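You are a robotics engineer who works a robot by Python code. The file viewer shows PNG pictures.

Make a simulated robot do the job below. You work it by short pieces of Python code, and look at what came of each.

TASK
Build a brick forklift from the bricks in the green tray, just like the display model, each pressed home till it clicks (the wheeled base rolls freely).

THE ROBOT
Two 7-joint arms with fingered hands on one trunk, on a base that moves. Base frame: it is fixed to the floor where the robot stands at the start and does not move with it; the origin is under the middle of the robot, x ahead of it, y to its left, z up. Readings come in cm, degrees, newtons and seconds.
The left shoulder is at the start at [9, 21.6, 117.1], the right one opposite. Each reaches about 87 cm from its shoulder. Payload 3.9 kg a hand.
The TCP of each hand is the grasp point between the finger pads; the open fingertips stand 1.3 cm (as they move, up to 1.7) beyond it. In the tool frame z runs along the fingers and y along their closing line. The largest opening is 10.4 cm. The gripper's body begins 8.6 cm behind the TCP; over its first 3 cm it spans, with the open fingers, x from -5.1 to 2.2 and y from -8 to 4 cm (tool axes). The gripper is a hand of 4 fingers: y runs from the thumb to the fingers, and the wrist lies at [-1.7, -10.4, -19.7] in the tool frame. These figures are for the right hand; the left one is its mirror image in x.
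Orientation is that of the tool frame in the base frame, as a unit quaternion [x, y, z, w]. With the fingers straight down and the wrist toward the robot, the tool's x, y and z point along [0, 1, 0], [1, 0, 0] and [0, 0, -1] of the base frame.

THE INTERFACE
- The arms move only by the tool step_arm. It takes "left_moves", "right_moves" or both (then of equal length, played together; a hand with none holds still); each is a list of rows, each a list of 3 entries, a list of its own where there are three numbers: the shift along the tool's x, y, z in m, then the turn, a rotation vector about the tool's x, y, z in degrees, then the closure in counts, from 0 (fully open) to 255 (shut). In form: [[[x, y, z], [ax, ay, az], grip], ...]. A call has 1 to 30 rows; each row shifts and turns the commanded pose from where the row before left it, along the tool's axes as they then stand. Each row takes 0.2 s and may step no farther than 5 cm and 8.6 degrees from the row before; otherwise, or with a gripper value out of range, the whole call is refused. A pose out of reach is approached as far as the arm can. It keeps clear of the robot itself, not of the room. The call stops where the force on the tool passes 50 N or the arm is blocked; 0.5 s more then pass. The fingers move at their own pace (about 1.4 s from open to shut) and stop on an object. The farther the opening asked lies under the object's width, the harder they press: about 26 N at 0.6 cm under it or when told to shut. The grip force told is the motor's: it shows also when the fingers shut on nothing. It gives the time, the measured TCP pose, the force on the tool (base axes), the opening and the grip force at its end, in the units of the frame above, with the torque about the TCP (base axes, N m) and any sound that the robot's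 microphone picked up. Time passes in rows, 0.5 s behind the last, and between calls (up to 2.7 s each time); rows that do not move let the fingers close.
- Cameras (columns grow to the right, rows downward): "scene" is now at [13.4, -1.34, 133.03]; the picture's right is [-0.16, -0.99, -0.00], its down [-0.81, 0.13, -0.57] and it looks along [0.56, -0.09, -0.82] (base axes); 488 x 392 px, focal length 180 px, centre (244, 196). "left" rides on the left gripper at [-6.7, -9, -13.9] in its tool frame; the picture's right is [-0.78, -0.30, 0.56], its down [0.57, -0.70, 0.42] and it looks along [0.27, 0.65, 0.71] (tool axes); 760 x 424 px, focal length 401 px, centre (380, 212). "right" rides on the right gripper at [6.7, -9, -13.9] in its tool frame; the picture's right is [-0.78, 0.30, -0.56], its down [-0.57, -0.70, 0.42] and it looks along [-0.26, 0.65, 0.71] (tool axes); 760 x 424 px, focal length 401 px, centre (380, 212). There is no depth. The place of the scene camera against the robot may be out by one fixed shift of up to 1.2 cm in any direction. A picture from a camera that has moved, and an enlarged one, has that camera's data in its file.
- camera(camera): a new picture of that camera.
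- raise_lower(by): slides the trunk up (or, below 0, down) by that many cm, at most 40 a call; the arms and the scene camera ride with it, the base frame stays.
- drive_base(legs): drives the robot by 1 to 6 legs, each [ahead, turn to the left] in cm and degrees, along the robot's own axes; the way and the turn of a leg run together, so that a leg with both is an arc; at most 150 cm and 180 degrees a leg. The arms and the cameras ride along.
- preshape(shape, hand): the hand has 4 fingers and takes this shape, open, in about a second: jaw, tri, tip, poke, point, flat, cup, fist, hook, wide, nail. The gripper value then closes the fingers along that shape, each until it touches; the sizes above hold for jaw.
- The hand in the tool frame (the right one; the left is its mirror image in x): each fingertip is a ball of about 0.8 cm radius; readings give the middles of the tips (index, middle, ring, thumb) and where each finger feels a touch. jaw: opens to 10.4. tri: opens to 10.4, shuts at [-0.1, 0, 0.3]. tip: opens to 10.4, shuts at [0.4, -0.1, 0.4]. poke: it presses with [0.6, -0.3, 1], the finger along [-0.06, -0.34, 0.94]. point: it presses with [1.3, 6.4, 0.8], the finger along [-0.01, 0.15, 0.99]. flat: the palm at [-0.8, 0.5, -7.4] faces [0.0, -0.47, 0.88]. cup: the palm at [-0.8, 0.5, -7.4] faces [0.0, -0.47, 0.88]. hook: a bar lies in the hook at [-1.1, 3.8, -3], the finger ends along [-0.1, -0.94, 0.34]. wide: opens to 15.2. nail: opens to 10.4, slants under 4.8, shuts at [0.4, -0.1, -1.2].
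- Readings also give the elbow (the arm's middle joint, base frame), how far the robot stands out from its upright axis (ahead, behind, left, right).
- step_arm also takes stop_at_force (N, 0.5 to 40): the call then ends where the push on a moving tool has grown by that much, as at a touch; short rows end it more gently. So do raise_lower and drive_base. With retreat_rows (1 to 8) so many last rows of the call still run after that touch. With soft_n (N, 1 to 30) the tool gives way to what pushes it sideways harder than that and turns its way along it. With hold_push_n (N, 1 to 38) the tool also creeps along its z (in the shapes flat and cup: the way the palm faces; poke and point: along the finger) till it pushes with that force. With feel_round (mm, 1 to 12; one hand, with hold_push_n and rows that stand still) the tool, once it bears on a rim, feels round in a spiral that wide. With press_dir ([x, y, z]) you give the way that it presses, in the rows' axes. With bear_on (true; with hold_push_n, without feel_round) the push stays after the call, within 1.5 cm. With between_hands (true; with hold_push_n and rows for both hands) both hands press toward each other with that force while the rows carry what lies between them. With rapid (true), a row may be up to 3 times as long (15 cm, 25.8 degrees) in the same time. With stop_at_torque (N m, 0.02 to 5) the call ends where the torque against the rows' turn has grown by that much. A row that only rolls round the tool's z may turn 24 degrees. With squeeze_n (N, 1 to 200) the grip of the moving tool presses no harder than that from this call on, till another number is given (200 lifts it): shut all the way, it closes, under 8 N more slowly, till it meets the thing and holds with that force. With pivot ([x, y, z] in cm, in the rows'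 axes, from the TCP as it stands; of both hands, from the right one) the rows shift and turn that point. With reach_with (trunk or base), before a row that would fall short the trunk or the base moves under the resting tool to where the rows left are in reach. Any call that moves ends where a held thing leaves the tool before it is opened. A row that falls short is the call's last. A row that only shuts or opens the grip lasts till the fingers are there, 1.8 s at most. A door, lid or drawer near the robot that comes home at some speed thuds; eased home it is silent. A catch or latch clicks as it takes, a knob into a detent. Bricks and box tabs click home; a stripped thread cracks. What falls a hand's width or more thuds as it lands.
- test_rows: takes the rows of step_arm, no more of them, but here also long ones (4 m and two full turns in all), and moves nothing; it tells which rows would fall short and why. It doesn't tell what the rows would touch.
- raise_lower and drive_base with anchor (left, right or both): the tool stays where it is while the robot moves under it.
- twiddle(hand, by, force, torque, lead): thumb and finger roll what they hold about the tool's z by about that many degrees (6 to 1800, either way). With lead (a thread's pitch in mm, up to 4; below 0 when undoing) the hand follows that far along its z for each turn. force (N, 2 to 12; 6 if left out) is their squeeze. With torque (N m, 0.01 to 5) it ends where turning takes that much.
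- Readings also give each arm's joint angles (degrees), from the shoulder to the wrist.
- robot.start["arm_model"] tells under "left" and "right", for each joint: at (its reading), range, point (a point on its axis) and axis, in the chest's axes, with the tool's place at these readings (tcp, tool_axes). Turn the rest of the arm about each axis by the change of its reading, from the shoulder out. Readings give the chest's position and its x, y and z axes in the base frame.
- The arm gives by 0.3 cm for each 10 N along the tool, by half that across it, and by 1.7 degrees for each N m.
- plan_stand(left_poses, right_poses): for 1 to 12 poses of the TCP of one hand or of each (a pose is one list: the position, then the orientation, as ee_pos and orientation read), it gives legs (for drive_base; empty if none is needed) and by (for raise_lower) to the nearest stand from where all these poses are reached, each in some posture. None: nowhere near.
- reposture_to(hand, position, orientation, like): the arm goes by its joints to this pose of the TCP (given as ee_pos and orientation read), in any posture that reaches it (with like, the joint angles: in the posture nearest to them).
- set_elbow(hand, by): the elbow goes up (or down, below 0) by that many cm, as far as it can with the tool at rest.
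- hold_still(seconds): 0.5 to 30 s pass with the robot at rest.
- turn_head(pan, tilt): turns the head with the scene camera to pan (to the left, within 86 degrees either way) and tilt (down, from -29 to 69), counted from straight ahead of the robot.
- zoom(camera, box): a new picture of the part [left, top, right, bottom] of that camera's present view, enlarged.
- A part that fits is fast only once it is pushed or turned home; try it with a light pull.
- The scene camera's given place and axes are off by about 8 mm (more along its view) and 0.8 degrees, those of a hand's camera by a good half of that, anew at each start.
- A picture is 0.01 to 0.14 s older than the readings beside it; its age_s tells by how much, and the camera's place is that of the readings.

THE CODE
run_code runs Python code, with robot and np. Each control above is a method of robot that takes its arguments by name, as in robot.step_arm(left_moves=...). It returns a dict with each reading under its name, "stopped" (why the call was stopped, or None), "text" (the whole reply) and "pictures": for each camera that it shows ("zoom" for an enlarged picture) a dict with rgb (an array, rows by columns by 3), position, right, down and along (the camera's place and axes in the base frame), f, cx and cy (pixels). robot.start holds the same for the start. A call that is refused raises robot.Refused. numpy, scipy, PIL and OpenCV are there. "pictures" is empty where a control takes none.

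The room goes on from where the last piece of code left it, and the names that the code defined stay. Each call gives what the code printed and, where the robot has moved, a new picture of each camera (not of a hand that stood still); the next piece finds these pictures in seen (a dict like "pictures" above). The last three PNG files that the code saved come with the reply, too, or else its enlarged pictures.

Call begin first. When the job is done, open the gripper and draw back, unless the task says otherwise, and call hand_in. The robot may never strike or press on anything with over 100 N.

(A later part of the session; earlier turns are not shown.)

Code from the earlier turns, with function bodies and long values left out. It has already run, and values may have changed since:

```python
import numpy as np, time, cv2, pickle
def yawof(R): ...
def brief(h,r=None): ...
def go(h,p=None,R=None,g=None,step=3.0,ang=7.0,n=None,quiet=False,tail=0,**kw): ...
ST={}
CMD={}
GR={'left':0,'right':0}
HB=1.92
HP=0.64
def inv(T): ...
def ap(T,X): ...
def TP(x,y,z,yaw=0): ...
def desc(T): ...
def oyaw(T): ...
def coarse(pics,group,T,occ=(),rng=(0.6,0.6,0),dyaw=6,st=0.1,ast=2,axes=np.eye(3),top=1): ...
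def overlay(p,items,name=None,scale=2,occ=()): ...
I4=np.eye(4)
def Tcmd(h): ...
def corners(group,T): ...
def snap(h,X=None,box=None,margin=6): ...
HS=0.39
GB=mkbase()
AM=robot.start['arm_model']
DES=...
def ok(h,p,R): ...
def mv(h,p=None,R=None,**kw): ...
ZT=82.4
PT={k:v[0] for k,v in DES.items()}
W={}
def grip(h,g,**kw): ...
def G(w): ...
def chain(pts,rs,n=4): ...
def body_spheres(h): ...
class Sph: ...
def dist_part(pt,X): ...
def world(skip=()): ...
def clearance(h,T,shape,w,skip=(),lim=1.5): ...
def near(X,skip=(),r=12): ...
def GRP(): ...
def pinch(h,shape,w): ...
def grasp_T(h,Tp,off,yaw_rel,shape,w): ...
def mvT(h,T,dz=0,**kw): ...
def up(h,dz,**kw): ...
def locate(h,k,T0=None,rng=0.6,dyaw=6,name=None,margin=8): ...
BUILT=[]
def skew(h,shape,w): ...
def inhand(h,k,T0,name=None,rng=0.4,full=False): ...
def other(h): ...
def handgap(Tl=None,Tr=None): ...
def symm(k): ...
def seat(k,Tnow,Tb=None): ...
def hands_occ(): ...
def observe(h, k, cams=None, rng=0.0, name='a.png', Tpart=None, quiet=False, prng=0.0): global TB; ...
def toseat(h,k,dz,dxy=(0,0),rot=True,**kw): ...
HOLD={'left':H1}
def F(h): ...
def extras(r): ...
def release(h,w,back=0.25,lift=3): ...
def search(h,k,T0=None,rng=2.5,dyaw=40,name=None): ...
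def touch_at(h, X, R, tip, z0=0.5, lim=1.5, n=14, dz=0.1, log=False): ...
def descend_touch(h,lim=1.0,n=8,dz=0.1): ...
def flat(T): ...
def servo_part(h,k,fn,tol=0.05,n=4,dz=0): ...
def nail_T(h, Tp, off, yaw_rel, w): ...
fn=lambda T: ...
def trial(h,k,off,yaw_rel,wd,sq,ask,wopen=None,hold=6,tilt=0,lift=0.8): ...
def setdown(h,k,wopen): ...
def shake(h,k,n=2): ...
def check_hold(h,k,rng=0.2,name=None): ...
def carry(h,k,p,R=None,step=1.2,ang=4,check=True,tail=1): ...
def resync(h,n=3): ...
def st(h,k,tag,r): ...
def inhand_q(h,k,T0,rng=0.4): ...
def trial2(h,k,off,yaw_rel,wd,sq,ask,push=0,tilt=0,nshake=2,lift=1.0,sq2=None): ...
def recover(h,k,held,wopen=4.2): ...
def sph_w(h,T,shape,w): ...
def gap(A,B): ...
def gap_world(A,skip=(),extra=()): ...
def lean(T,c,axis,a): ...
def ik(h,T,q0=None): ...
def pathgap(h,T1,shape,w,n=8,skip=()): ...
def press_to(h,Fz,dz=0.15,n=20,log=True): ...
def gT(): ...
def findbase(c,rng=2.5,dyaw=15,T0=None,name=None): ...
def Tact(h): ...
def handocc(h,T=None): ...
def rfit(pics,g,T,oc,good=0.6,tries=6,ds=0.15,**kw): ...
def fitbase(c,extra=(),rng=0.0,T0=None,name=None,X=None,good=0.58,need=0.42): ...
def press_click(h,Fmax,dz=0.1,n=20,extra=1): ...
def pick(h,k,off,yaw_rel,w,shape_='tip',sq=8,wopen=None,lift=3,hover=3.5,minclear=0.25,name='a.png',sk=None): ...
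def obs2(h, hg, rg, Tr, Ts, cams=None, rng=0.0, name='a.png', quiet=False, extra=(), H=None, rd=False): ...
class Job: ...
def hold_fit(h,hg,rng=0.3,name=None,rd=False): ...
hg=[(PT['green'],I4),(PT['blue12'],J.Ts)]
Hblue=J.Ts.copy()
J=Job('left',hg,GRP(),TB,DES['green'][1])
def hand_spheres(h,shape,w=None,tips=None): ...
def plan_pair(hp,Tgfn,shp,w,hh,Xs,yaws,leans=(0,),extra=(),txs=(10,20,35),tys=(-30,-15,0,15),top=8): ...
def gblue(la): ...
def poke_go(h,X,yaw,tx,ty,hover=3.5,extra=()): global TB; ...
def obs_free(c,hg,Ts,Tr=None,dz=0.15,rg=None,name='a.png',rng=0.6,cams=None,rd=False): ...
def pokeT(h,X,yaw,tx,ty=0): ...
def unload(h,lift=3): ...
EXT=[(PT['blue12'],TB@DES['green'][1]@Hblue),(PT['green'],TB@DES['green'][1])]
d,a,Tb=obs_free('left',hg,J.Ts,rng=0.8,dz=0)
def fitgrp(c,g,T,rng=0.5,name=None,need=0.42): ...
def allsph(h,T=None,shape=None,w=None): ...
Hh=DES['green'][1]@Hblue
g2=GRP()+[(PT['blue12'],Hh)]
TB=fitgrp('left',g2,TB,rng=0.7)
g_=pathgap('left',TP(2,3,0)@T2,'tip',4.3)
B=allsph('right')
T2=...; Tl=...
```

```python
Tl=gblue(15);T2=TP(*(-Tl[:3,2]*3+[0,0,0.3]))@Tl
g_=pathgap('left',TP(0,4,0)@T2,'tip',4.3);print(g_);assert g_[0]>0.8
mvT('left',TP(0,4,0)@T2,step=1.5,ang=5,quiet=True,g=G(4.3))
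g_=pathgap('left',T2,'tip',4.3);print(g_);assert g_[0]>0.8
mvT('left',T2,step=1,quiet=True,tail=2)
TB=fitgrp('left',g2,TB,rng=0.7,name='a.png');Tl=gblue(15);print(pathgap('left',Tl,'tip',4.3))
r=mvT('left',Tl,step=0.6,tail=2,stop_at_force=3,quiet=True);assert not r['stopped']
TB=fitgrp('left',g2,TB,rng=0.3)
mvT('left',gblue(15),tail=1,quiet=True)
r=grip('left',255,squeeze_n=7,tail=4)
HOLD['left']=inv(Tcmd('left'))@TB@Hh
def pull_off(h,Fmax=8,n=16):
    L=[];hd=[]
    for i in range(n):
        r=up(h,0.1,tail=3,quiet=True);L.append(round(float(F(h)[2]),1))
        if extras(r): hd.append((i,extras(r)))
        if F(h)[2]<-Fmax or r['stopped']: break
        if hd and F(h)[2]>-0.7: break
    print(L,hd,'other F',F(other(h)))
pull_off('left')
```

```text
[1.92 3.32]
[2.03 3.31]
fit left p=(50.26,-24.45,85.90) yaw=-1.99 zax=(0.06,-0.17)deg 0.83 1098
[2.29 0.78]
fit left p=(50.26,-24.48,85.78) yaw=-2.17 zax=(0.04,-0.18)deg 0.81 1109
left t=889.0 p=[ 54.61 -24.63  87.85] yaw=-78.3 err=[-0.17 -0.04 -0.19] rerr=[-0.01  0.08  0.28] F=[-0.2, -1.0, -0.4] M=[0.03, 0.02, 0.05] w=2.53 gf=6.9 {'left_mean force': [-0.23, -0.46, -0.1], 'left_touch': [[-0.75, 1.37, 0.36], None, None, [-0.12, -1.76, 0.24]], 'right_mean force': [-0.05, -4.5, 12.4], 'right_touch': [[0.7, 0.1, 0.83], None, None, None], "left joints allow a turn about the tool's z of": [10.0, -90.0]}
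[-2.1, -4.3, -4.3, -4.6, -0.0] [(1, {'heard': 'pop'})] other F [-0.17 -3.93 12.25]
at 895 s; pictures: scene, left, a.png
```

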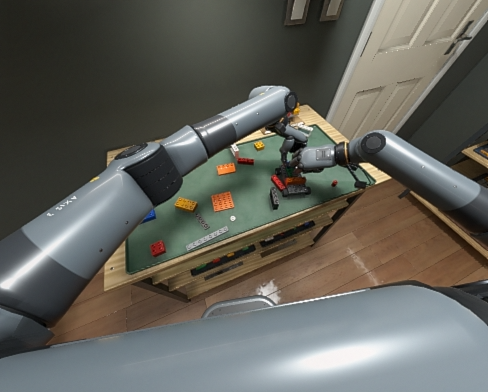

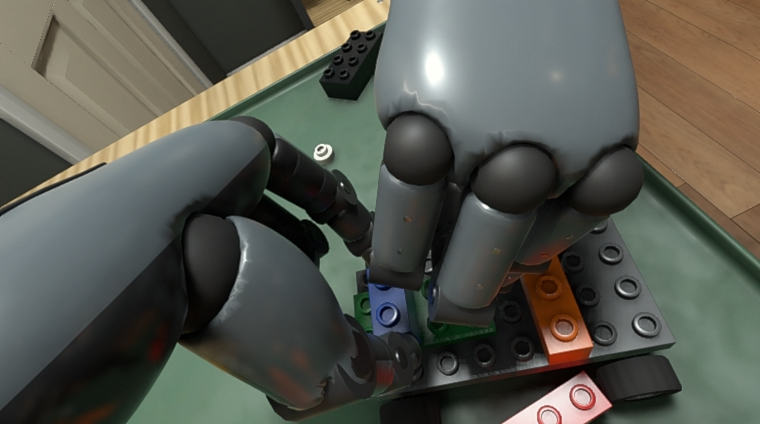

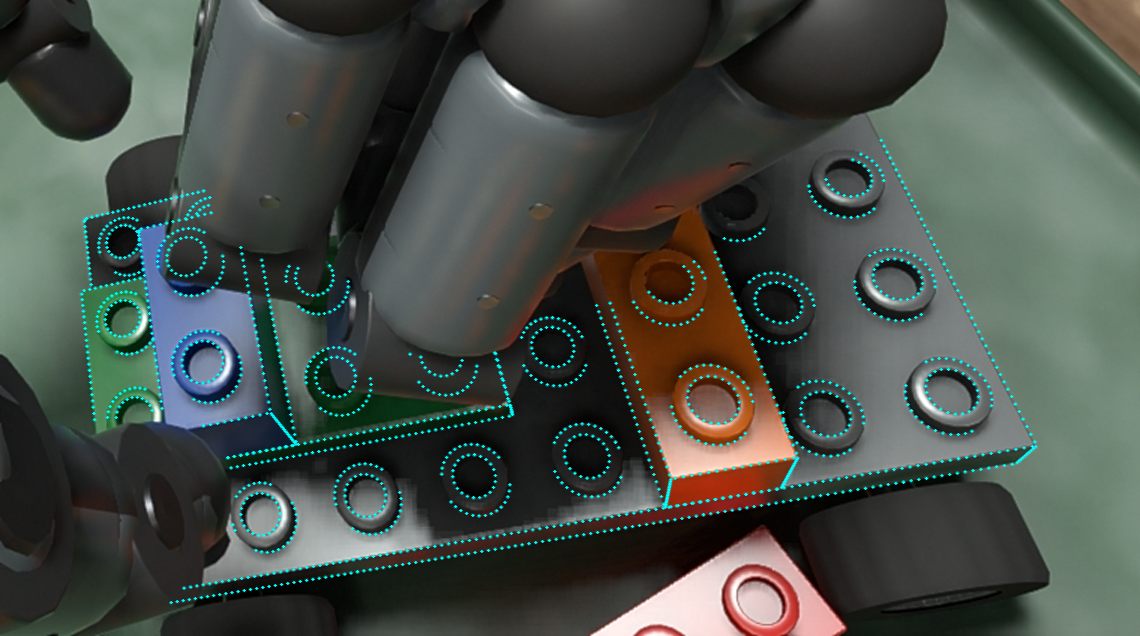

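```python
import inspect
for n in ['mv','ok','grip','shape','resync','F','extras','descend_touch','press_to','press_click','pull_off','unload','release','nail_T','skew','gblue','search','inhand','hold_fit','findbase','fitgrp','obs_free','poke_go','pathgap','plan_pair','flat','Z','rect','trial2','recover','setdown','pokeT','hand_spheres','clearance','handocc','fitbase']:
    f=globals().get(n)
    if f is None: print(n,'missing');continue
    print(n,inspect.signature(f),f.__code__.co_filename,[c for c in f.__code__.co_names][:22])
for h in('left','right'): brief(h); print(ST[h+'_shape'],ST[h+'_fingertips'],GR[h])
print(desc(TB))
print({k:(PT[k].nx,PT[k].ny,PT[k].h,PT[k].kind) for k in PT})
```

```text
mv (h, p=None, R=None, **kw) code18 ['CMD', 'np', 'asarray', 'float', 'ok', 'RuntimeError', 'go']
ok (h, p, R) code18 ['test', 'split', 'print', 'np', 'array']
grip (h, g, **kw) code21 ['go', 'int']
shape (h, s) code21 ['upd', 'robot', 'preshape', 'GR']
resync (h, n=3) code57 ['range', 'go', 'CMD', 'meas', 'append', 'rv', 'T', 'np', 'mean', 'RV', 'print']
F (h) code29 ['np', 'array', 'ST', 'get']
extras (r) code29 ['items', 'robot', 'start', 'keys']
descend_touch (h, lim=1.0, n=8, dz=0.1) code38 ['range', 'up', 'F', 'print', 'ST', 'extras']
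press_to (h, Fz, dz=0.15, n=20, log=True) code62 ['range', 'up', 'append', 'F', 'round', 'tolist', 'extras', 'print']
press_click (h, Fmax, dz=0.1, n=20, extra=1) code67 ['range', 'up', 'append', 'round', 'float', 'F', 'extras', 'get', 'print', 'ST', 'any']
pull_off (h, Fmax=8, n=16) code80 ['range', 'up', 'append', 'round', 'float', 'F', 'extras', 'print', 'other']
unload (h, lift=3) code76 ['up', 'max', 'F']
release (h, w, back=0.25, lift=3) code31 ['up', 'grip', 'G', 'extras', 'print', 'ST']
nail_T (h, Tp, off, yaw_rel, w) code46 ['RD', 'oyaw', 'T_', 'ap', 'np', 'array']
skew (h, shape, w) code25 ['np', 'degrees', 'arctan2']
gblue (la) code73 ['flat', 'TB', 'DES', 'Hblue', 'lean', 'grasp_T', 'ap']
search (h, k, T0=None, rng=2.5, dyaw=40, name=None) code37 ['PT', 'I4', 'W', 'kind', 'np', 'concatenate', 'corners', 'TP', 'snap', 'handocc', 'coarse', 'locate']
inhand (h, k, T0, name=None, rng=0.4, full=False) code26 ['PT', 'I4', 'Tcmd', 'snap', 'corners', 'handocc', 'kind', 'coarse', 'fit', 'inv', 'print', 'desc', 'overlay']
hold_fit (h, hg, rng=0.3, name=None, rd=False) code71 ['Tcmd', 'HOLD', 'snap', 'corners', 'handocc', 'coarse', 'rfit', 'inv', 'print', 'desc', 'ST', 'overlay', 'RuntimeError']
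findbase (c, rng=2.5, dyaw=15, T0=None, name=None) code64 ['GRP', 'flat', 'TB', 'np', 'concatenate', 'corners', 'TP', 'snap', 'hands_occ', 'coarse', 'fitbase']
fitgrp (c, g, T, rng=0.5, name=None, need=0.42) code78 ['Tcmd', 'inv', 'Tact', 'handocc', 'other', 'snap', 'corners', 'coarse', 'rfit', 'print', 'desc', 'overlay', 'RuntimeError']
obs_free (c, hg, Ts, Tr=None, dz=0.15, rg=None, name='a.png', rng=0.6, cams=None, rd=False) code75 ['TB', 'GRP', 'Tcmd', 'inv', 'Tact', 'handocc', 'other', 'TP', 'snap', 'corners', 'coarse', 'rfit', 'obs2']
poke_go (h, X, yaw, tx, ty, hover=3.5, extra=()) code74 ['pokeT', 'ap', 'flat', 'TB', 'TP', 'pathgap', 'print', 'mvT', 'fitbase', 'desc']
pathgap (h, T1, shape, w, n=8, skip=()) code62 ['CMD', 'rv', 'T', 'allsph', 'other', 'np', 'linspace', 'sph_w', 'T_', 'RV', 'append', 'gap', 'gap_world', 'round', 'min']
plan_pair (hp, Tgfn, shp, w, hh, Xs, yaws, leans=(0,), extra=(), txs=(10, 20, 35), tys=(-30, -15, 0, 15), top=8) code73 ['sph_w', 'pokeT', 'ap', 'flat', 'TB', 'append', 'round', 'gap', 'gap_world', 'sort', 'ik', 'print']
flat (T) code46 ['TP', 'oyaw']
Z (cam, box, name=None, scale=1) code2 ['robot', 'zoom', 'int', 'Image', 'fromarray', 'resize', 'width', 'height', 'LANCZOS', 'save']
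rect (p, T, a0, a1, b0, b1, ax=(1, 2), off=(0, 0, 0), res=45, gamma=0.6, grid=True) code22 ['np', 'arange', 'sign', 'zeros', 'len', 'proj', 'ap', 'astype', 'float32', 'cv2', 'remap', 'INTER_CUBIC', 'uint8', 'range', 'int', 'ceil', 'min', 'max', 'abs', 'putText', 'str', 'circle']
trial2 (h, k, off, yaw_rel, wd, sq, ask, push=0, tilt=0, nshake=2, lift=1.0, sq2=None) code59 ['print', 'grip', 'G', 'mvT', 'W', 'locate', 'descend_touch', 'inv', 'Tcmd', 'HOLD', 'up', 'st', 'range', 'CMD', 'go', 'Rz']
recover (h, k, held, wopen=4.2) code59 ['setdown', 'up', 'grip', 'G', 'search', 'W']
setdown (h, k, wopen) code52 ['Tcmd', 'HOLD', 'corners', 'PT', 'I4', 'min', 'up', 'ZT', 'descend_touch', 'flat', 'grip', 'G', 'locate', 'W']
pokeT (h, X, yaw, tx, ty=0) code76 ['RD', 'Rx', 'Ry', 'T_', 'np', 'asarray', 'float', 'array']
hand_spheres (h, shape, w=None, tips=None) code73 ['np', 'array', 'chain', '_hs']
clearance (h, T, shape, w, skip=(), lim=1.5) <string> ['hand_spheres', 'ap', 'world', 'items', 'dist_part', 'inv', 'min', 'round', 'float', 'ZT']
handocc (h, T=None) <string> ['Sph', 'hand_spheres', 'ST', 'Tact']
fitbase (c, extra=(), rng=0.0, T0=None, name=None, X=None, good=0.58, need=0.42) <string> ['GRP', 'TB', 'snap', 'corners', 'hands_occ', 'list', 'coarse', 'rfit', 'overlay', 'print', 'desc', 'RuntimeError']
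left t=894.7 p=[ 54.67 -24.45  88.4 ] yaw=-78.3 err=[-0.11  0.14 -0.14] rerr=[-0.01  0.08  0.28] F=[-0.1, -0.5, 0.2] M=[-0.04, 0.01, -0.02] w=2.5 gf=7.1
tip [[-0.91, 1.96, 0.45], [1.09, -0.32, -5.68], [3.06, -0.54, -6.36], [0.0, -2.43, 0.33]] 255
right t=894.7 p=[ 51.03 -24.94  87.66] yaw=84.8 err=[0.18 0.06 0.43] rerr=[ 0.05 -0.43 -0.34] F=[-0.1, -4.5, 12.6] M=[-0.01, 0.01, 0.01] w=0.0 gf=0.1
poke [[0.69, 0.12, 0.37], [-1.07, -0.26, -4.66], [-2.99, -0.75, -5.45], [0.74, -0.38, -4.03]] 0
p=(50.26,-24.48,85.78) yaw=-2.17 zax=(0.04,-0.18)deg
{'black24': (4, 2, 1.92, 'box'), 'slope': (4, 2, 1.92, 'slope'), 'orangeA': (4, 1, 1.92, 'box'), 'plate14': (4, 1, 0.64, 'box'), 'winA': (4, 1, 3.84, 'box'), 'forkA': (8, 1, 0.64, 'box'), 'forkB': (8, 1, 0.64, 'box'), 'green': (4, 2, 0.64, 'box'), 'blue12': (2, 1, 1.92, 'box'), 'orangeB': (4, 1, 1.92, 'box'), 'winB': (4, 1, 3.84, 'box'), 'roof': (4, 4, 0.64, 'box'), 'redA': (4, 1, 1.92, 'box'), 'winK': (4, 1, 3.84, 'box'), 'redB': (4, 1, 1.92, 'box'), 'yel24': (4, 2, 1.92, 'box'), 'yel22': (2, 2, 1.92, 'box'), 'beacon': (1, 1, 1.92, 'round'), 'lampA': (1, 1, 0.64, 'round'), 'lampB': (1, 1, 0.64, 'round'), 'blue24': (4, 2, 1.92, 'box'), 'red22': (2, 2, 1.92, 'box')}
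at 895 s; pictures: none, as the robot has not moved
```

```python
print(handgap())
r=go('left',CMD['left'][0]+[0.4,0.0,1.2],step=0.4,tail=2,stop_at_force=4)
print(handgap(),extras(r))
brief('right')
```

```text
2.2
left t=896.0 p=[ 55.15 -24.61  89.61] yaw=-78.3 err=[-0.03 -0.02 -0.13] rerr=[-0.01  0.08  0.28] F=[0.1, 0.2, -0.2] M=[0.0, -0.05, -0.01] w=2.5 gf=7.1 {'left_mean force': [0.32, 0.14, 0.07], 'left_touch': [[-0.69, 1.43, 0.49], None, None, [-0.03, -1.76, 0.33]], 'right_mean force': [-0.34, -4.0, 12.13], 'right_touch': [[0.68, 0.08, 0.9], None, None, None], "left joints allow a turn about the tool's z of": [10.0, -90.0]}
2.1 {}
right t=896.0 p=[ 51.03 -24.94  87.66] yaw=84.8 err=[0.18 0.06 0.43] rerr=[ 0.06 -0.32 -0.33] F=[-0.2, -3.9, 13.7] M=[-0.03, 0.03, 0.0] w=0.0 gf=0.1
at 896 s; pictures: scene, left
```

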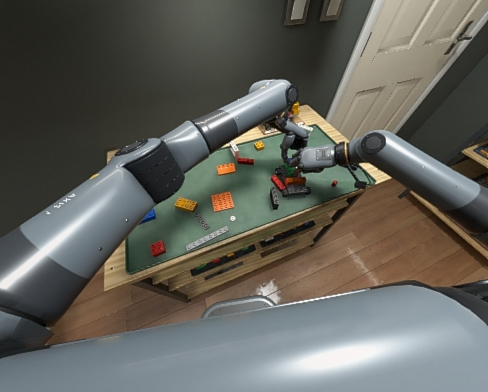

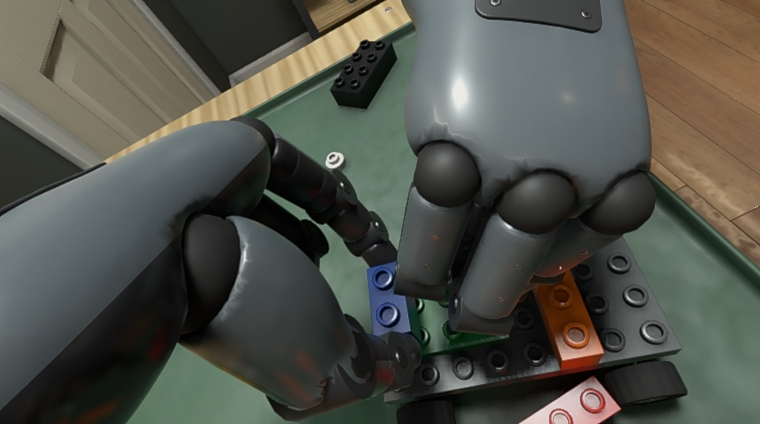

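```python
unload('right',lift=1.2)
print(handgap())
r=go('right',CMD['right'][0]+[-2.5,-2,4],step=1,tail=1)
print(handgap())
hb=[(PT['blue12'],I4)]
hold_fit('left',hb)
r=go('left',CMD['left'][0]+[0.5,1,2.0],step=0.7,tail=2)
print(handgap())
Tb,q,inf=fitbase('right',extra=[(PT['blue12'],Tcmd('left')@HOLD['left'])],rng=0.6,name='a.png');print(desc(Tb),inf)
```

```text
2.7
right t=900.1 p=[ 48.46 -26.95  92.87] yaw=84.7 err=[ 0.11  0.05 -0.23] rerr=[-0.04  0.04 -0.31] F=[0.3, 0.4, 0.4] M=[0.01, 0.02, -0.02] w=0.0 gf=0.1 {'left_touch': [[-0.7, 1.41, 0.35], None, None, [-0.12, -1.75, 0.32]], "right joints allow a turn about the tool's z of": [30.0, -160.0]}
5.4
hold p=(54.69,-24.56,88.08) yaw=-92.57 zax=(0.05,-0.16)deg tool [-0.05 -0.03  1.73] 0.89 w 2.49
left t=902.1 p=[ 55.6  -23.55  91.7 ] yaw=-78.3 err=[-0.08  0.04 -0.04] rerr=[-0.01  0.08  0.28] F=[-0.2, 0.1, 0.7] M=[0.01, -0.04, -0.01] w=2.5 gf=6.8 {'left_mean force': [-0.06, 0.22, 0.14], 'left_touch': [[-0.67, 1.35, 0.45], None, None, [-0.08, -1.66, 0.31]], 'right_mean force': [-0.02, -0.21, 0.17], "left joints allow a turn about the tool's z of": [10.0, -90.0]}
5.8
p=(50.42,-24.50,85.91) yaw=-0.81 zax=(0.02,0.09)deg {'n': 1519, 'inl': 0.67, 'rms': 0.0121, 'sd': [0.012, 0.01, 0.012, 0.086, 0.061, 0.054]}
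at 902 s; pictures: scene, right, left, a.png
```

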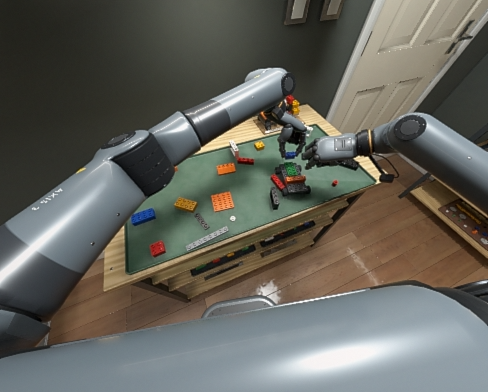

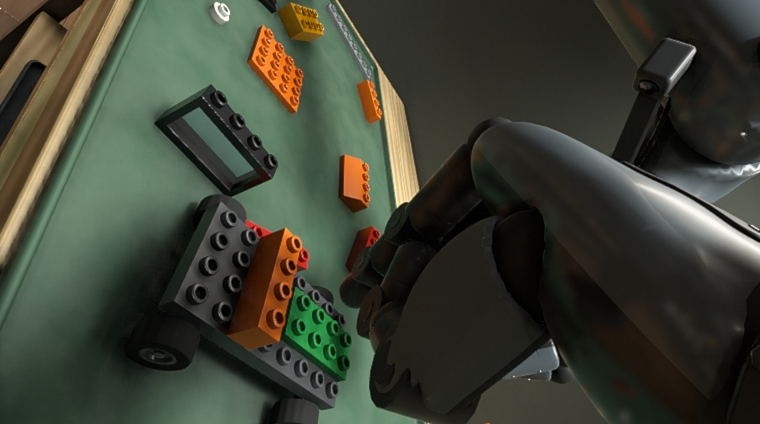

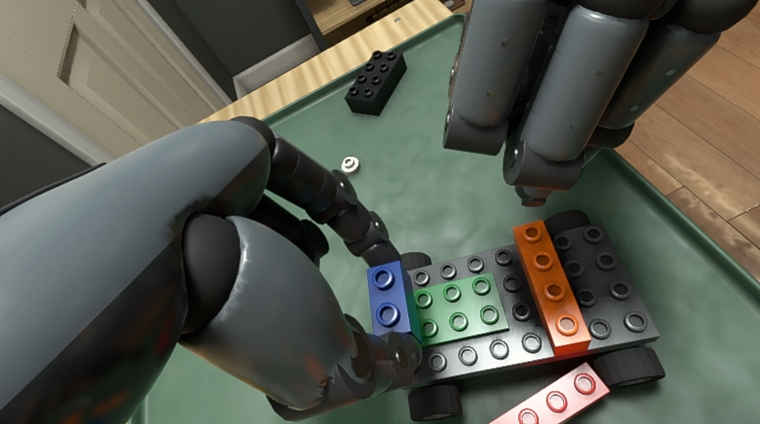

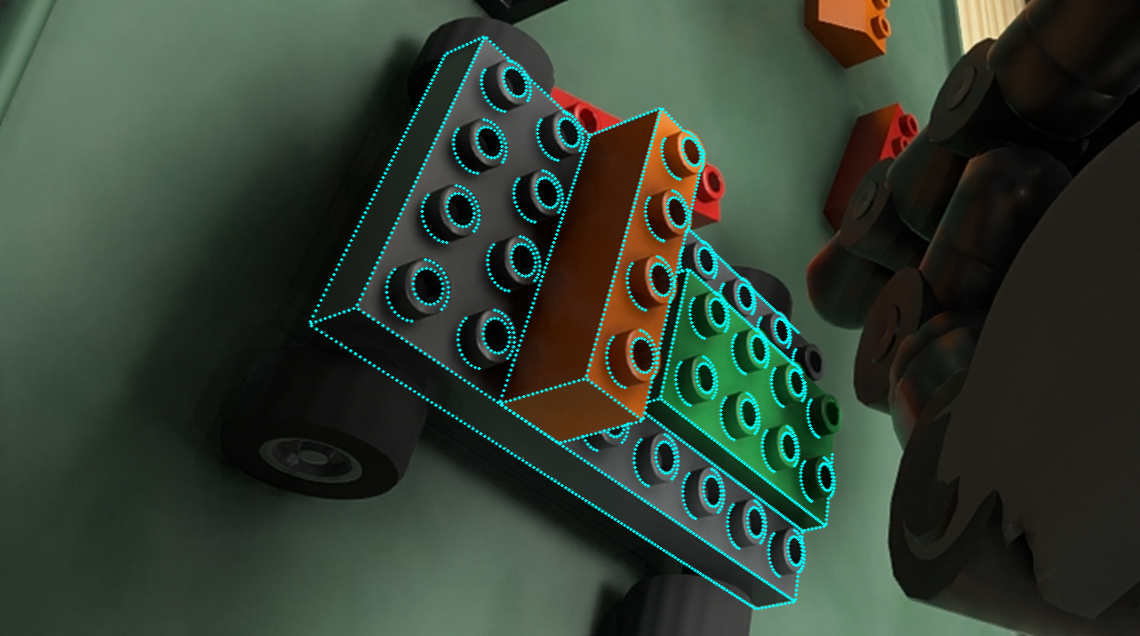

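```python
hg=[(PT['green'],I4)]
try:
    print(obs_free('right',hg,DES['green'][1],dz=0.0,rg=GB+[DES['orangeA']],name='a.png',rng=0.3))
except Exception as e: print('E',e)
TB,q,inf=fitbase('left',extra=[(PT['blue12'],Tcmd('left')@HOLD['left'])],rng=0.5);print(desc(TB),inf)
hold_fit('left',hb)
print({k:desc(DES[k][1]) for k in ('forkA','forkB','blue12')})
Hb=TP(-1.6,0,HP,0)
for k in('forkA','forkB'):
  for hx in (-1.6,-3.2):
    for a in (0,180):
        T=flat(TB)@DES[k][1]@TP(hx,0,HP,a)@inv(HOLD['left'])
        q_,e,m=ik('left',T)
        print(k,hx,a,np.round(T[:3,3],1),round(yawof(T[:3,:3])),np.round(q_),round(e,2),round(m,1))
print(AM['left']['range'],ST['left_joint angles'])
```

```text
obs d=[0.025, 0.037, -0.017] rot=[0.3, -0.22, 0.15] inl=0.78 sd=[0.064, 0.044, 0.048, 0.264, 0.211, 0.203] [right ref inl=0.7 n=1135] p=(50.41,-24.50,85.91) yaw=-0.80 zax=(0.08,0.16)deg
(array([ 0.03,  0.04, -0.02]), array([ 0.3 , -0.22,  0.15]), array([[  1.  ,   0.01,   0.  ,  50.41],
       [ -0.01,   1.  ,   0.  , -24.5 ],
       [ -0.  ,  -0.  ,   1.  ,  85.91],
       [  0.  ,   0.  ,   0.  ,   1.  ]]))
p=(50.56,-24.42,85.64) yaw=-1.39 zax=(-0.04,-0.04)deg {'n': 1530, 'inl': 0.91, 'rms': 0.011, 'sd': [0.003, 0.004, 0.013, 0.105, 0.1, 0.038]}
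hold p=(55.13,-23.52,90.15) yaw=-91.13 zax=(0.13,-0.68)deg tool [-0.11 -0.08  1.68] 0.95 w 2.5
{'forkA': 'p=(4.80,-2.40,0.00) yaw=0.00 zax=(0.00,0.00)deg', 'forkB': 'p=(4.80,2.40,0.00) yaw=0.00 zax=(0.00,0.00)deg', 'blue12': 'p=(-0.80,0.00,0.00) yaw=90.00 zax=(0.00,0.00)deg'}
forkA -1.6 0 [ 53.8 -26.4  87.9] 11 [ 87.   2. -87.  77.  48. -74. 118.] 0.0 25.3
forkA -1.6 180 [ 53.7 -27.4  87.9] -169 [  94.  -22.  -54.   21.   91.  -94. -105.] 26.4 1.3
forkA -3.2 0 [ 52.2 -26.3  87.9] 11 [ 87.   3. -87.  80.  47. -76. 120.] 0.0 26.1
forkA -3.2 180 [ 52.1 -27.4  87.9] -169 [  94.  -23.  -53.   21.   91.  -95. -104.] 24.12 0.5
forkB -1.6 0 [ 53.9 -21.6  87.9] 11 [ 81.  12. -85.  88.  43. -78. 117.] 0.0 34.5
forkB -1.6 180 [ 53.8 -22.6  87.9] -169 [  93.  -19.  -54.   21.   91.  -99. -107.] 20.25 3.8
forkB -3.2 0 [ 52.3 -21.5  87.9] 11 [ 81.  12. -85.  91.  42. -79. 119.] 0.0 35.1
forkB -3.2 180 [ 52.2 -22.6  87.9] -169 [  93.  -20.  -54.   21.   91. -101. -106.] 17.86 2.9
[[-66.0, 170.0], [-23.0, 147.0], [-147.0, 147.0], [2.0, 144.0], [-164.0, 164.0], [-115.0, 115.0], [-172.0, 172.0]] [82.0, 1.5, -57.8, 50.7, 92.6, -67.3, -15.8]
at 902 s; pictures: a.png
```

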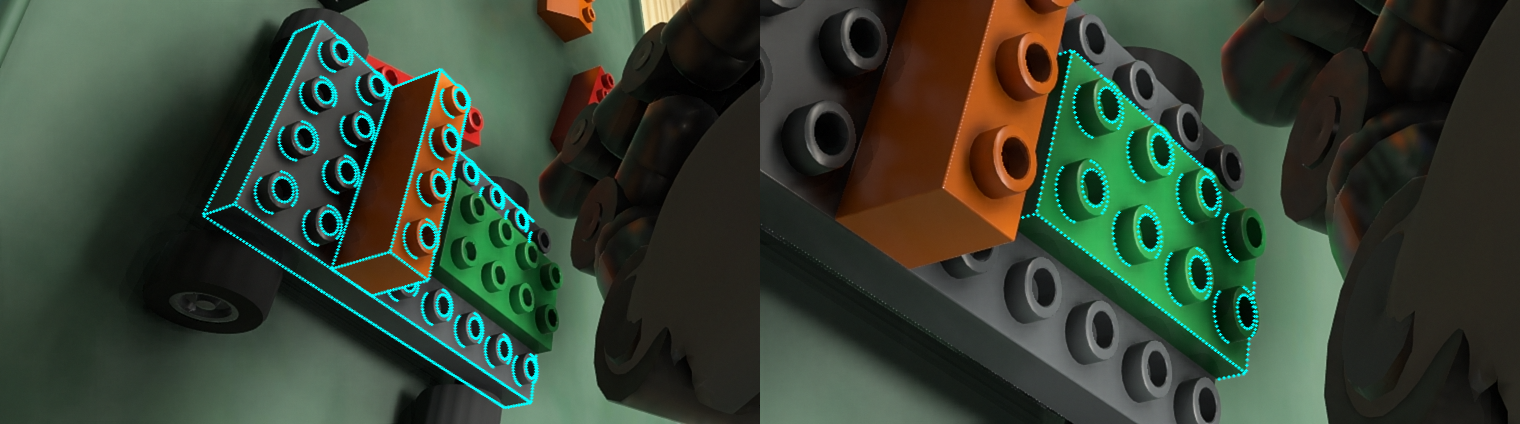

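```python
def plan_hold(hp,Tp,shp,w,Xs,yaws,txs=(10,20,35),tys=(-30,-15,0,15),top=6,extra=(),ming=0.25):
    hh=other(hp);A=sph_w(hp,Tp,shp,w);res=[]
    for X in Xs:
        for yaw in yaws:
            for tx in txs:
                for ty in tys:
                    T=pokeT(hh,ap(flat(TB),X)+[0,0,0.0],yaw,tx,ty);B=sph_w(hh,T,'poke',0)
                    g=gap(A,B)
                    if g<0.8: continue
                    Xw=ap(flat(TB),X);B2=B[np.linalg.norm(B[:,:3]-Xw,axis=1)>2.2]
                    gw=gap_world(B2,extra=extra)
                    if gw>ming: res.append((round(g,2),round(gw,2),X,yaw,tx,ty,T))
    res.sort(key=lambda r:-(min(r[0],2.2)-0.01*abs(r[4]-10)-0.012*abs(r[5])));n=0
    for r in res:
        q_,e,m=ik(hh,r[-1])
        if e<0.3 and m>8: print(r[:-1],round(m));n+=1
        if n>=top: break
zs=HP+HS
for k in('forkA','forkB'):
  for hx in (-1.6,):
    T=flat(TB)@DES[k][1]@TP(hx,0,HP,0)@inv(HOLD['left'])
    print(k,hx,clearance('left',T,'tip',2.5,skip=('blue12',)))
    for Xs in ([(0.8,-0.8,zs)],[(2.4,-0.8,zs)],[(4.0,-0.8,zs)],[(2.4,-2.4,zs)],[(-2.4,-2.4,HB+HS)],[(-2.4,-0.8,HB+HS)]):
        if k=='forkA' and Xs[0][1]<-2 and Xs[0][0]>0: continue
        plan_hold('left',T,'tip',2.5,Xs,range(30,151,15),top=2)
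```

```text
forkA -1.6 {'base': 0.78, 'green': 0.61, 'tray': 4.41}
(1.24, 1.23, (-2.4, -2.4, 2.31), 30, 35, 15) 17
(0.88, 1.15, (-2.4, -2.4, 2.31), 75, 35, -30) 18
forkB -1.6 {'base': 0.78, 'green': 0.74, 'tray': 4.41}
(2.33, 0.39, (0.8, -0.8, 1.03), 60, 35, 0) 33
(2.38, 1.04, (0.8, -0.8, 1.03), 75, 35, 0) 37
(2.22, 1.37, (2.4, -0.8, 1.03), 75, 20, 0) 42
(2.28, 1.37, (2.4, -0.8, 1.03), 90, 20, 0) 32
(2.45, 1.36, (4.0, -0.8, 1.03), 45, 20, 0) 25
(2.48, 1.36, (4.0, -0.8, 1.03), 60, 20, 0) 35
(2.82, 1.69, (2.4, -2.4, 1.03), 60, 10, 0) 32
(2.69, 1.7, (2.4, -2.4, 1.03), 75, 10, 0) 41
(2.33, 1.36, (-2.4, -2.4, 2.31), 30, 10, 15) 17
(2.56, 1.36, (-2.4, -2.4, 2.31), 45, 10, 15) 26
(2.38, 1.18, (-2.4, -0.8, 2.31), 90, 35, 0) 27
(2.19, 1.19, (-2.4, -0.8, 2.31), 75, 35, 0) 37
at 902 s; pictures: none, as the robot has not moved
```

```python
W['forkA'],W['forkB']=W['forkB'],W['forkA']
W.pop('blue12',None)
mv('right',[47,-35,97],quiet=True)
up('left',5,quiet=True)
fk=[(PT['forkB'],I4)]
Hb=TP(-1.6,0,HP,0)
print(desc(W['forkB']))
Tt=W['forkB']@Hb@inv(HOLD['left']);print(np.round(Tt[:3,3],1),yawof(Tt[:3,:3]),clearance('left',Tt,'tip',2.5))
mv('left',[*Tt[:2,3],CMD['left'][0][2]],Tt[:3,:3],step=3,quiet=True)
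mvT('left',Tt,3.5,tail=2)
resync('left')
hold_fit('left',hb)
W['forkB'],q=fitgrp('left',fk,W['forkB'],rng=0.8,name='a.png'),None
print(W['forkB'])
```

```text
p=(55.09,28.34,82.40) yaw=-3.56 zax=(0.00,0.00)deg
[53.6 29.  84.6] 8.979937601683606 {'forkB': 0.15, 'tray': 1.18}
left t=909.4 p=[53.21 28.92 88.08] yaw=9.2 err=[-0.35 -0.06 -0.05] rerr=[-0.06  0.4   0.17] F=[0.5, 0.4, -0.2] M=[-0.02, 0.01, 0.02] w=2.29 gf=7.0 {'left_mean force': [-0.19, 0.28, -0.69], 'left_touch': [[-0.68, 1.42, 0.53], None, None, [-0.05, -1.72, 0.23]], 'right_mean force': [0.09, 0.27, 0.08], "left joints allow a turn about the tool's z of": [20.0, -120.0]}
resync left [-0.29  0.13 -0.05] [-0.09  0.42  0.17]
hold p=(53.17,28.60,86.87) yaw=-3.67 zax=(0.95,-0.31)deg tool [-0.06 -0.09  1.69] 0.96 w 2.34
fit left p=(55.38,28.52,82.29) yaw=-3.97 zax=(-1.14,-8.45)deg 0.65 479
[[ 1.    0.07 -0.02 55.38]
 [-0.07  0.99 -0.15 28.52]
 [ 0.01  0.15  0.99 82.29]
 [ 0.    0.    0.    1.  ]]
at 911 s; pictures: scene, right, left, a.png
```

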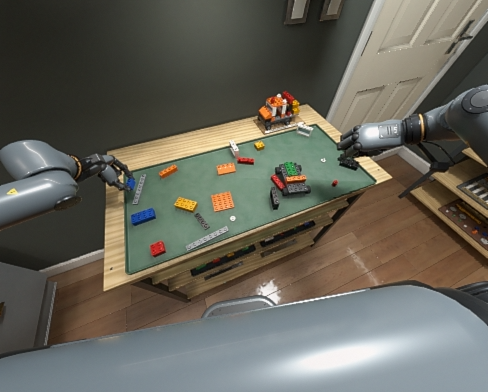

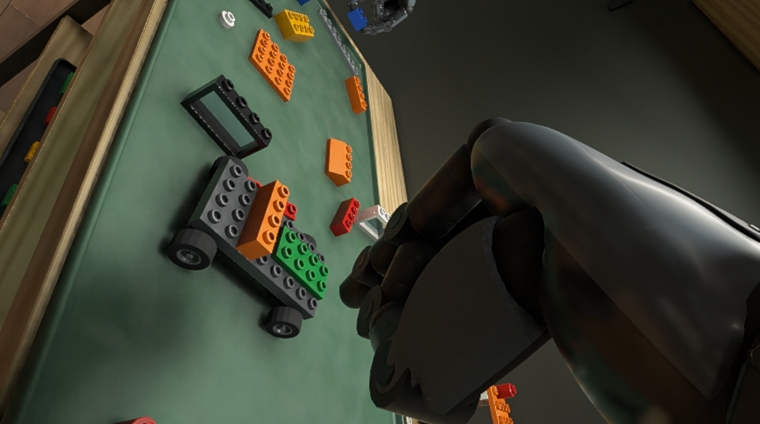

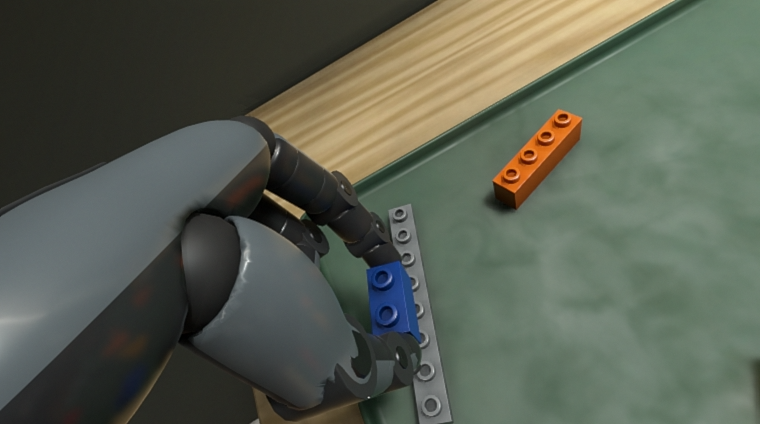

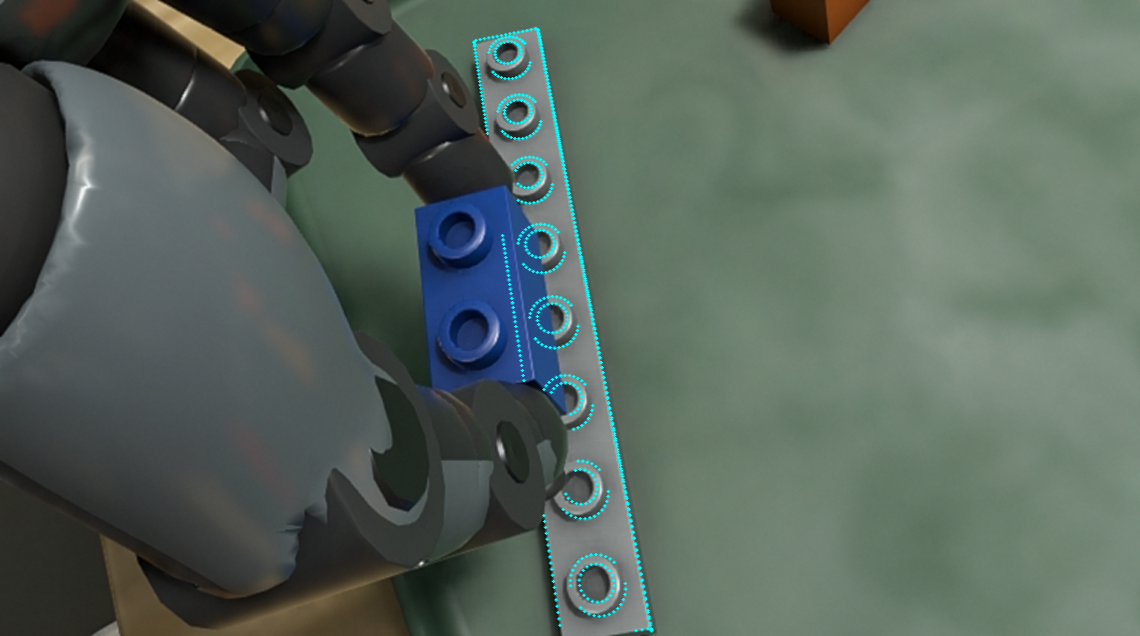

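```python
src=open('lib8.py').read()
src=src.replace("prior=(2,3));txt","prior=RPRI[0]);txt")
open('lib8.py','w').write(src)
RPRI=[(2,3)]
exec(src[src.index('def obs2'):src.index('class Job')])
FLATP=(2,2,2,0.05,0.05,10)
def onTray(T): return TP(T[0,3],T[1,3],ZT,oyaw(T))
RPRI[0]=FLATP
J=Job('left',hb,fk,flat(W['forkB']),Hb)
J.obs(rng=0.3)
J.to(1.2);J.obs(name='a.png')
J.align(0.6,name='a.png')
```

```text
obs d=[-0.579, 0.053, 3.864] rot=[0.27, 1.01, 0.23] inl=0.98 sd=[0.059, 0.02, 0.083, 0.309, 0.838, 0.275] [left ref inl=0.91 n=414] p=(55.34,28.40,82.36) yaw=-3.89 zax=(0.00,0.00)deg
obs d=[-0.068, -0.094, 1.126] rot=[-0.03, -0.02, 0.2] inl=0.98 sd=[0.059, 0.02, 0.082, 0.307, 0.823, 0.268] [left ref inl=0.84 n=314] p=(55.42,28.49,82.43) yaw=-4.08 zax=(0.01,0.00)deg
obs d=[-0.019, -0.046, 0.773] rot=[-0.05, -0.02, 0.12] inl=0.96 sd=[0.059, 0.02, 0.083, 0.308, 0.823, 0.271] [left ref inl=0.7 n=315] p=(55.44,28.53,82.26) yaw=-4.06 zax=(0.01,-0.00)deg
at 914 s; pictures: scene, left, a.png
```

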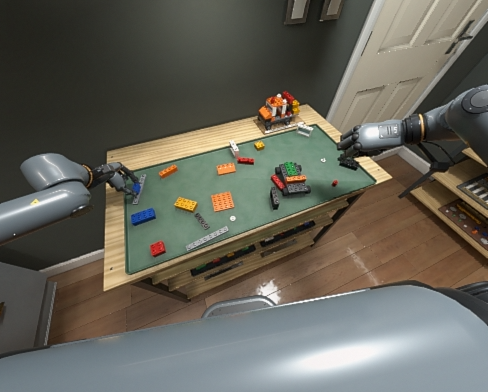

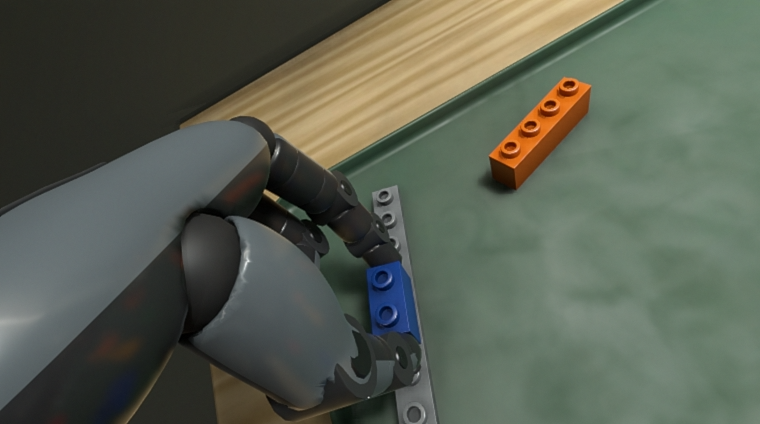

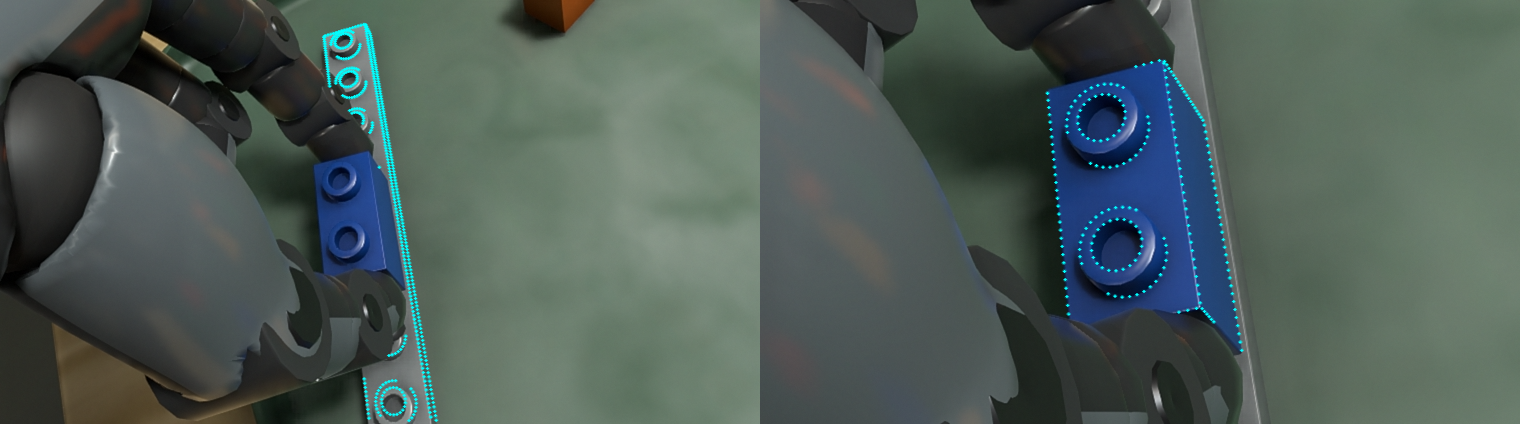

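```python
J.Tr=TP(55.38,28.48,82.38,-4.0)
RPRI[0]=(2,2,0.01,0.05,0.05,10)
J.obs();J.align(0.55,tol=0.04,name='a.png')
brief('left')
```

```text
obs d=[0.081, -0.02, 0.651] rot=[-0.05, -0.02, 0.11] inl=0.97 sd=[0.059, 0.02, 0.082, 0.307, 0.824, 0.271] [left ref inl=0.74 n=312] p=(55.34,28.51,82.38) yaw=-4.06 zax=(-0.00,-0.00)deg
obs d=[0.083, 0.049, 0.524] rot=[0.14, -0.47, -1.11] inl=0.94 sd=[0.045, 0.017, 0.071, 0.299, 0.658, 0.261] [left ref inl=0.86 n=322] p=(55.27,28.52,82.38) yaw=-4.10 zax=(-0.00,-0.00)deg
obs d=[0.014, 0.018, 0.55] rot=[-0.0, -0.01, 0.0] inl=0.97 sd=[0.044, 0.018, 0.07, 0.298, 0.66, 0.262] [left ref inl=0.83 n=323] p=(55.26,28.50,82.38) yaw=-4.11 zax=(0.00,-0.00)deg
left t=915.4 p=[53.83 29.04 85.13] yaw=10.1 err=[ 0.1  -0.06 -0.08] rerr=[-0.24 -0.42  0.15] F=[0.3, -0.9, -0.5] M=[0.01, 0.02, 0.01] w=2.33 gf=7.1
at 915 s; pictures: scene, a.png
```

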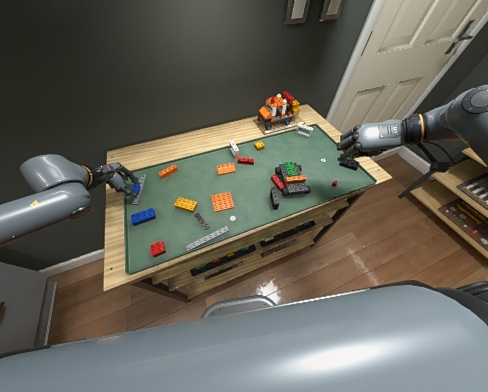

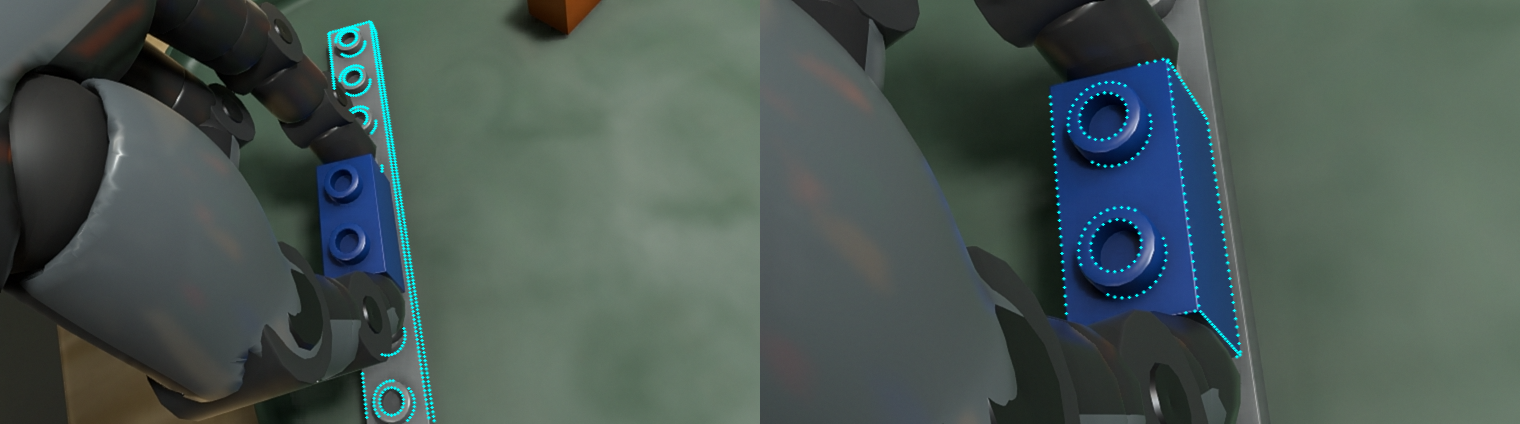

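```python
r=press_click('left',9,dz=0.1,n=16)
J.obs(name='a.png')
print(ST.get('left_touch'))
```

```text
Fz [-0.3, 0.0, 0.9, 1.7, 1.6, 3.5, 4.4, 5.0, 6.3, 7.0, 8.1, 10.5] last F [-0.06  1.09 10.53] M [0.13, 0.23, -0.03] []
obs d=[-0.064, -0.004, 0.407] rot=[-1.52, -3.15, -1.41] inl=0.6 sd=[0.073, 0.025, 0.102, 0.387, 1.182, 0.438] [left ref inl=0.64 n=325] p=(55.20,28.45,81.86) yaw=-5.36 zax=(0.20,-0.04)deg
[[-0.74, 1.31, 0.33], None, None, [0.14, -1.76, 0.36]]
at 926 s; pictures: scene, left, a.png
```

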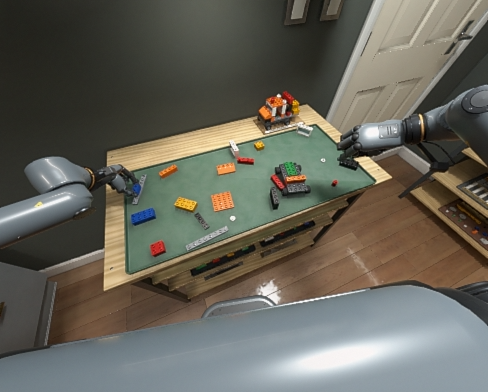

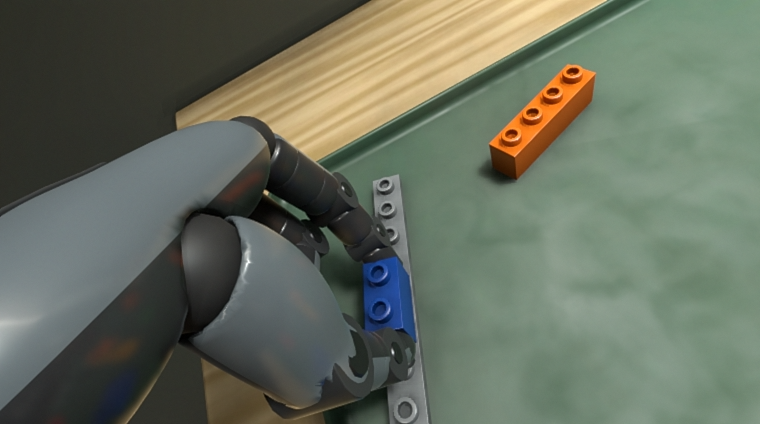

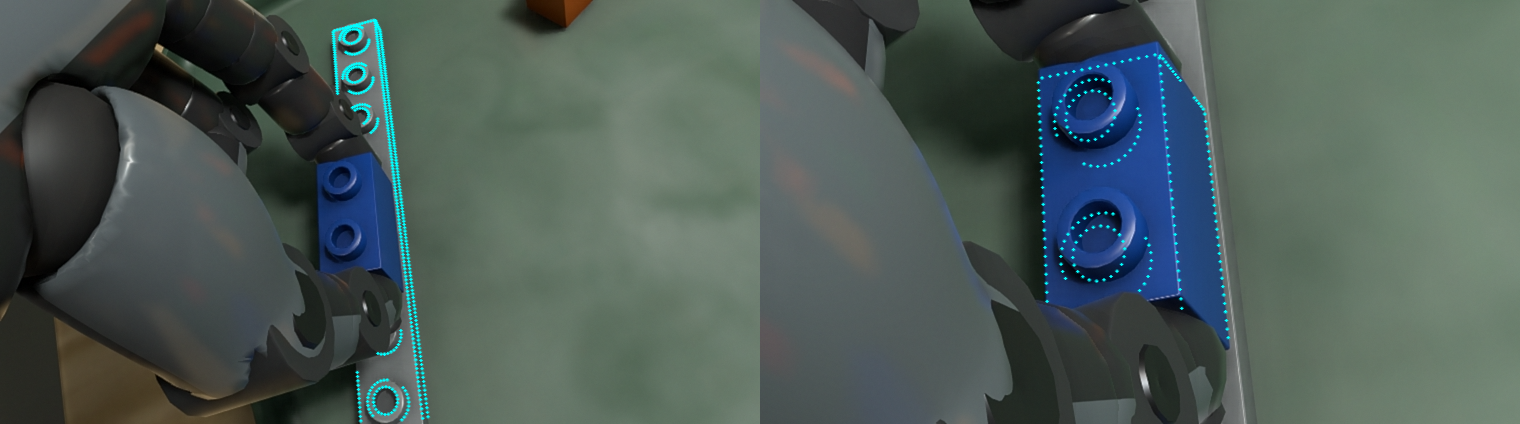

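```python
up('left',0.55,step=0.3,tail=3,quiet=True);print(F('left'))
grip('left',G(4.4),tail=3,quiet=True);print(F('left'),ST['left_gripper_width'],ST['left_fingertips'])
up('left',1.2,step=0.4,tail=2,quiet=True)
Tf=TP(55.25,28.48,82.38,-4.5)
print(obs_free('left',hb,Hb,Tr=Tf,dz=0.15,rg=fk,name='a.png',rng=0.4))
```

```text
[0.59 0.29 4.19]
[0.12 0.02 1.67] 4.42 [[-0.91, 2.9, 0.39], [1.1, -0.39, -4.64], [2.9, -0.69, -5.38], [-0.04, -3.13, 0.33]]
obs d=[0.071, 0.047, 0.067] rot=[-10.69, 1.68, 0.3] inl=0.96 sd=[0.04, 0.009, 0.065, 0.292, 0.584, 0.209] [left ref inl=0.76 n=294] p=(55.06,28.54,82.69) yaw=-5.19 zax=(-0.06,-9.79)deg
(array([0.07, 0.05, 0.07]), array([-10.69,   1.68,   0.3 ]), array([[ 1.  ,  0.09, -0.  , 55.06],
       [-0.09,  0.98, -0.17, 28.54],
       [-0.01,  0.17,  0.99, 82.69],
       [ 0.  ,  0.  ,  0.  ,  1.  ]]))
at 930 s; pictures: scene, left, a.png
```

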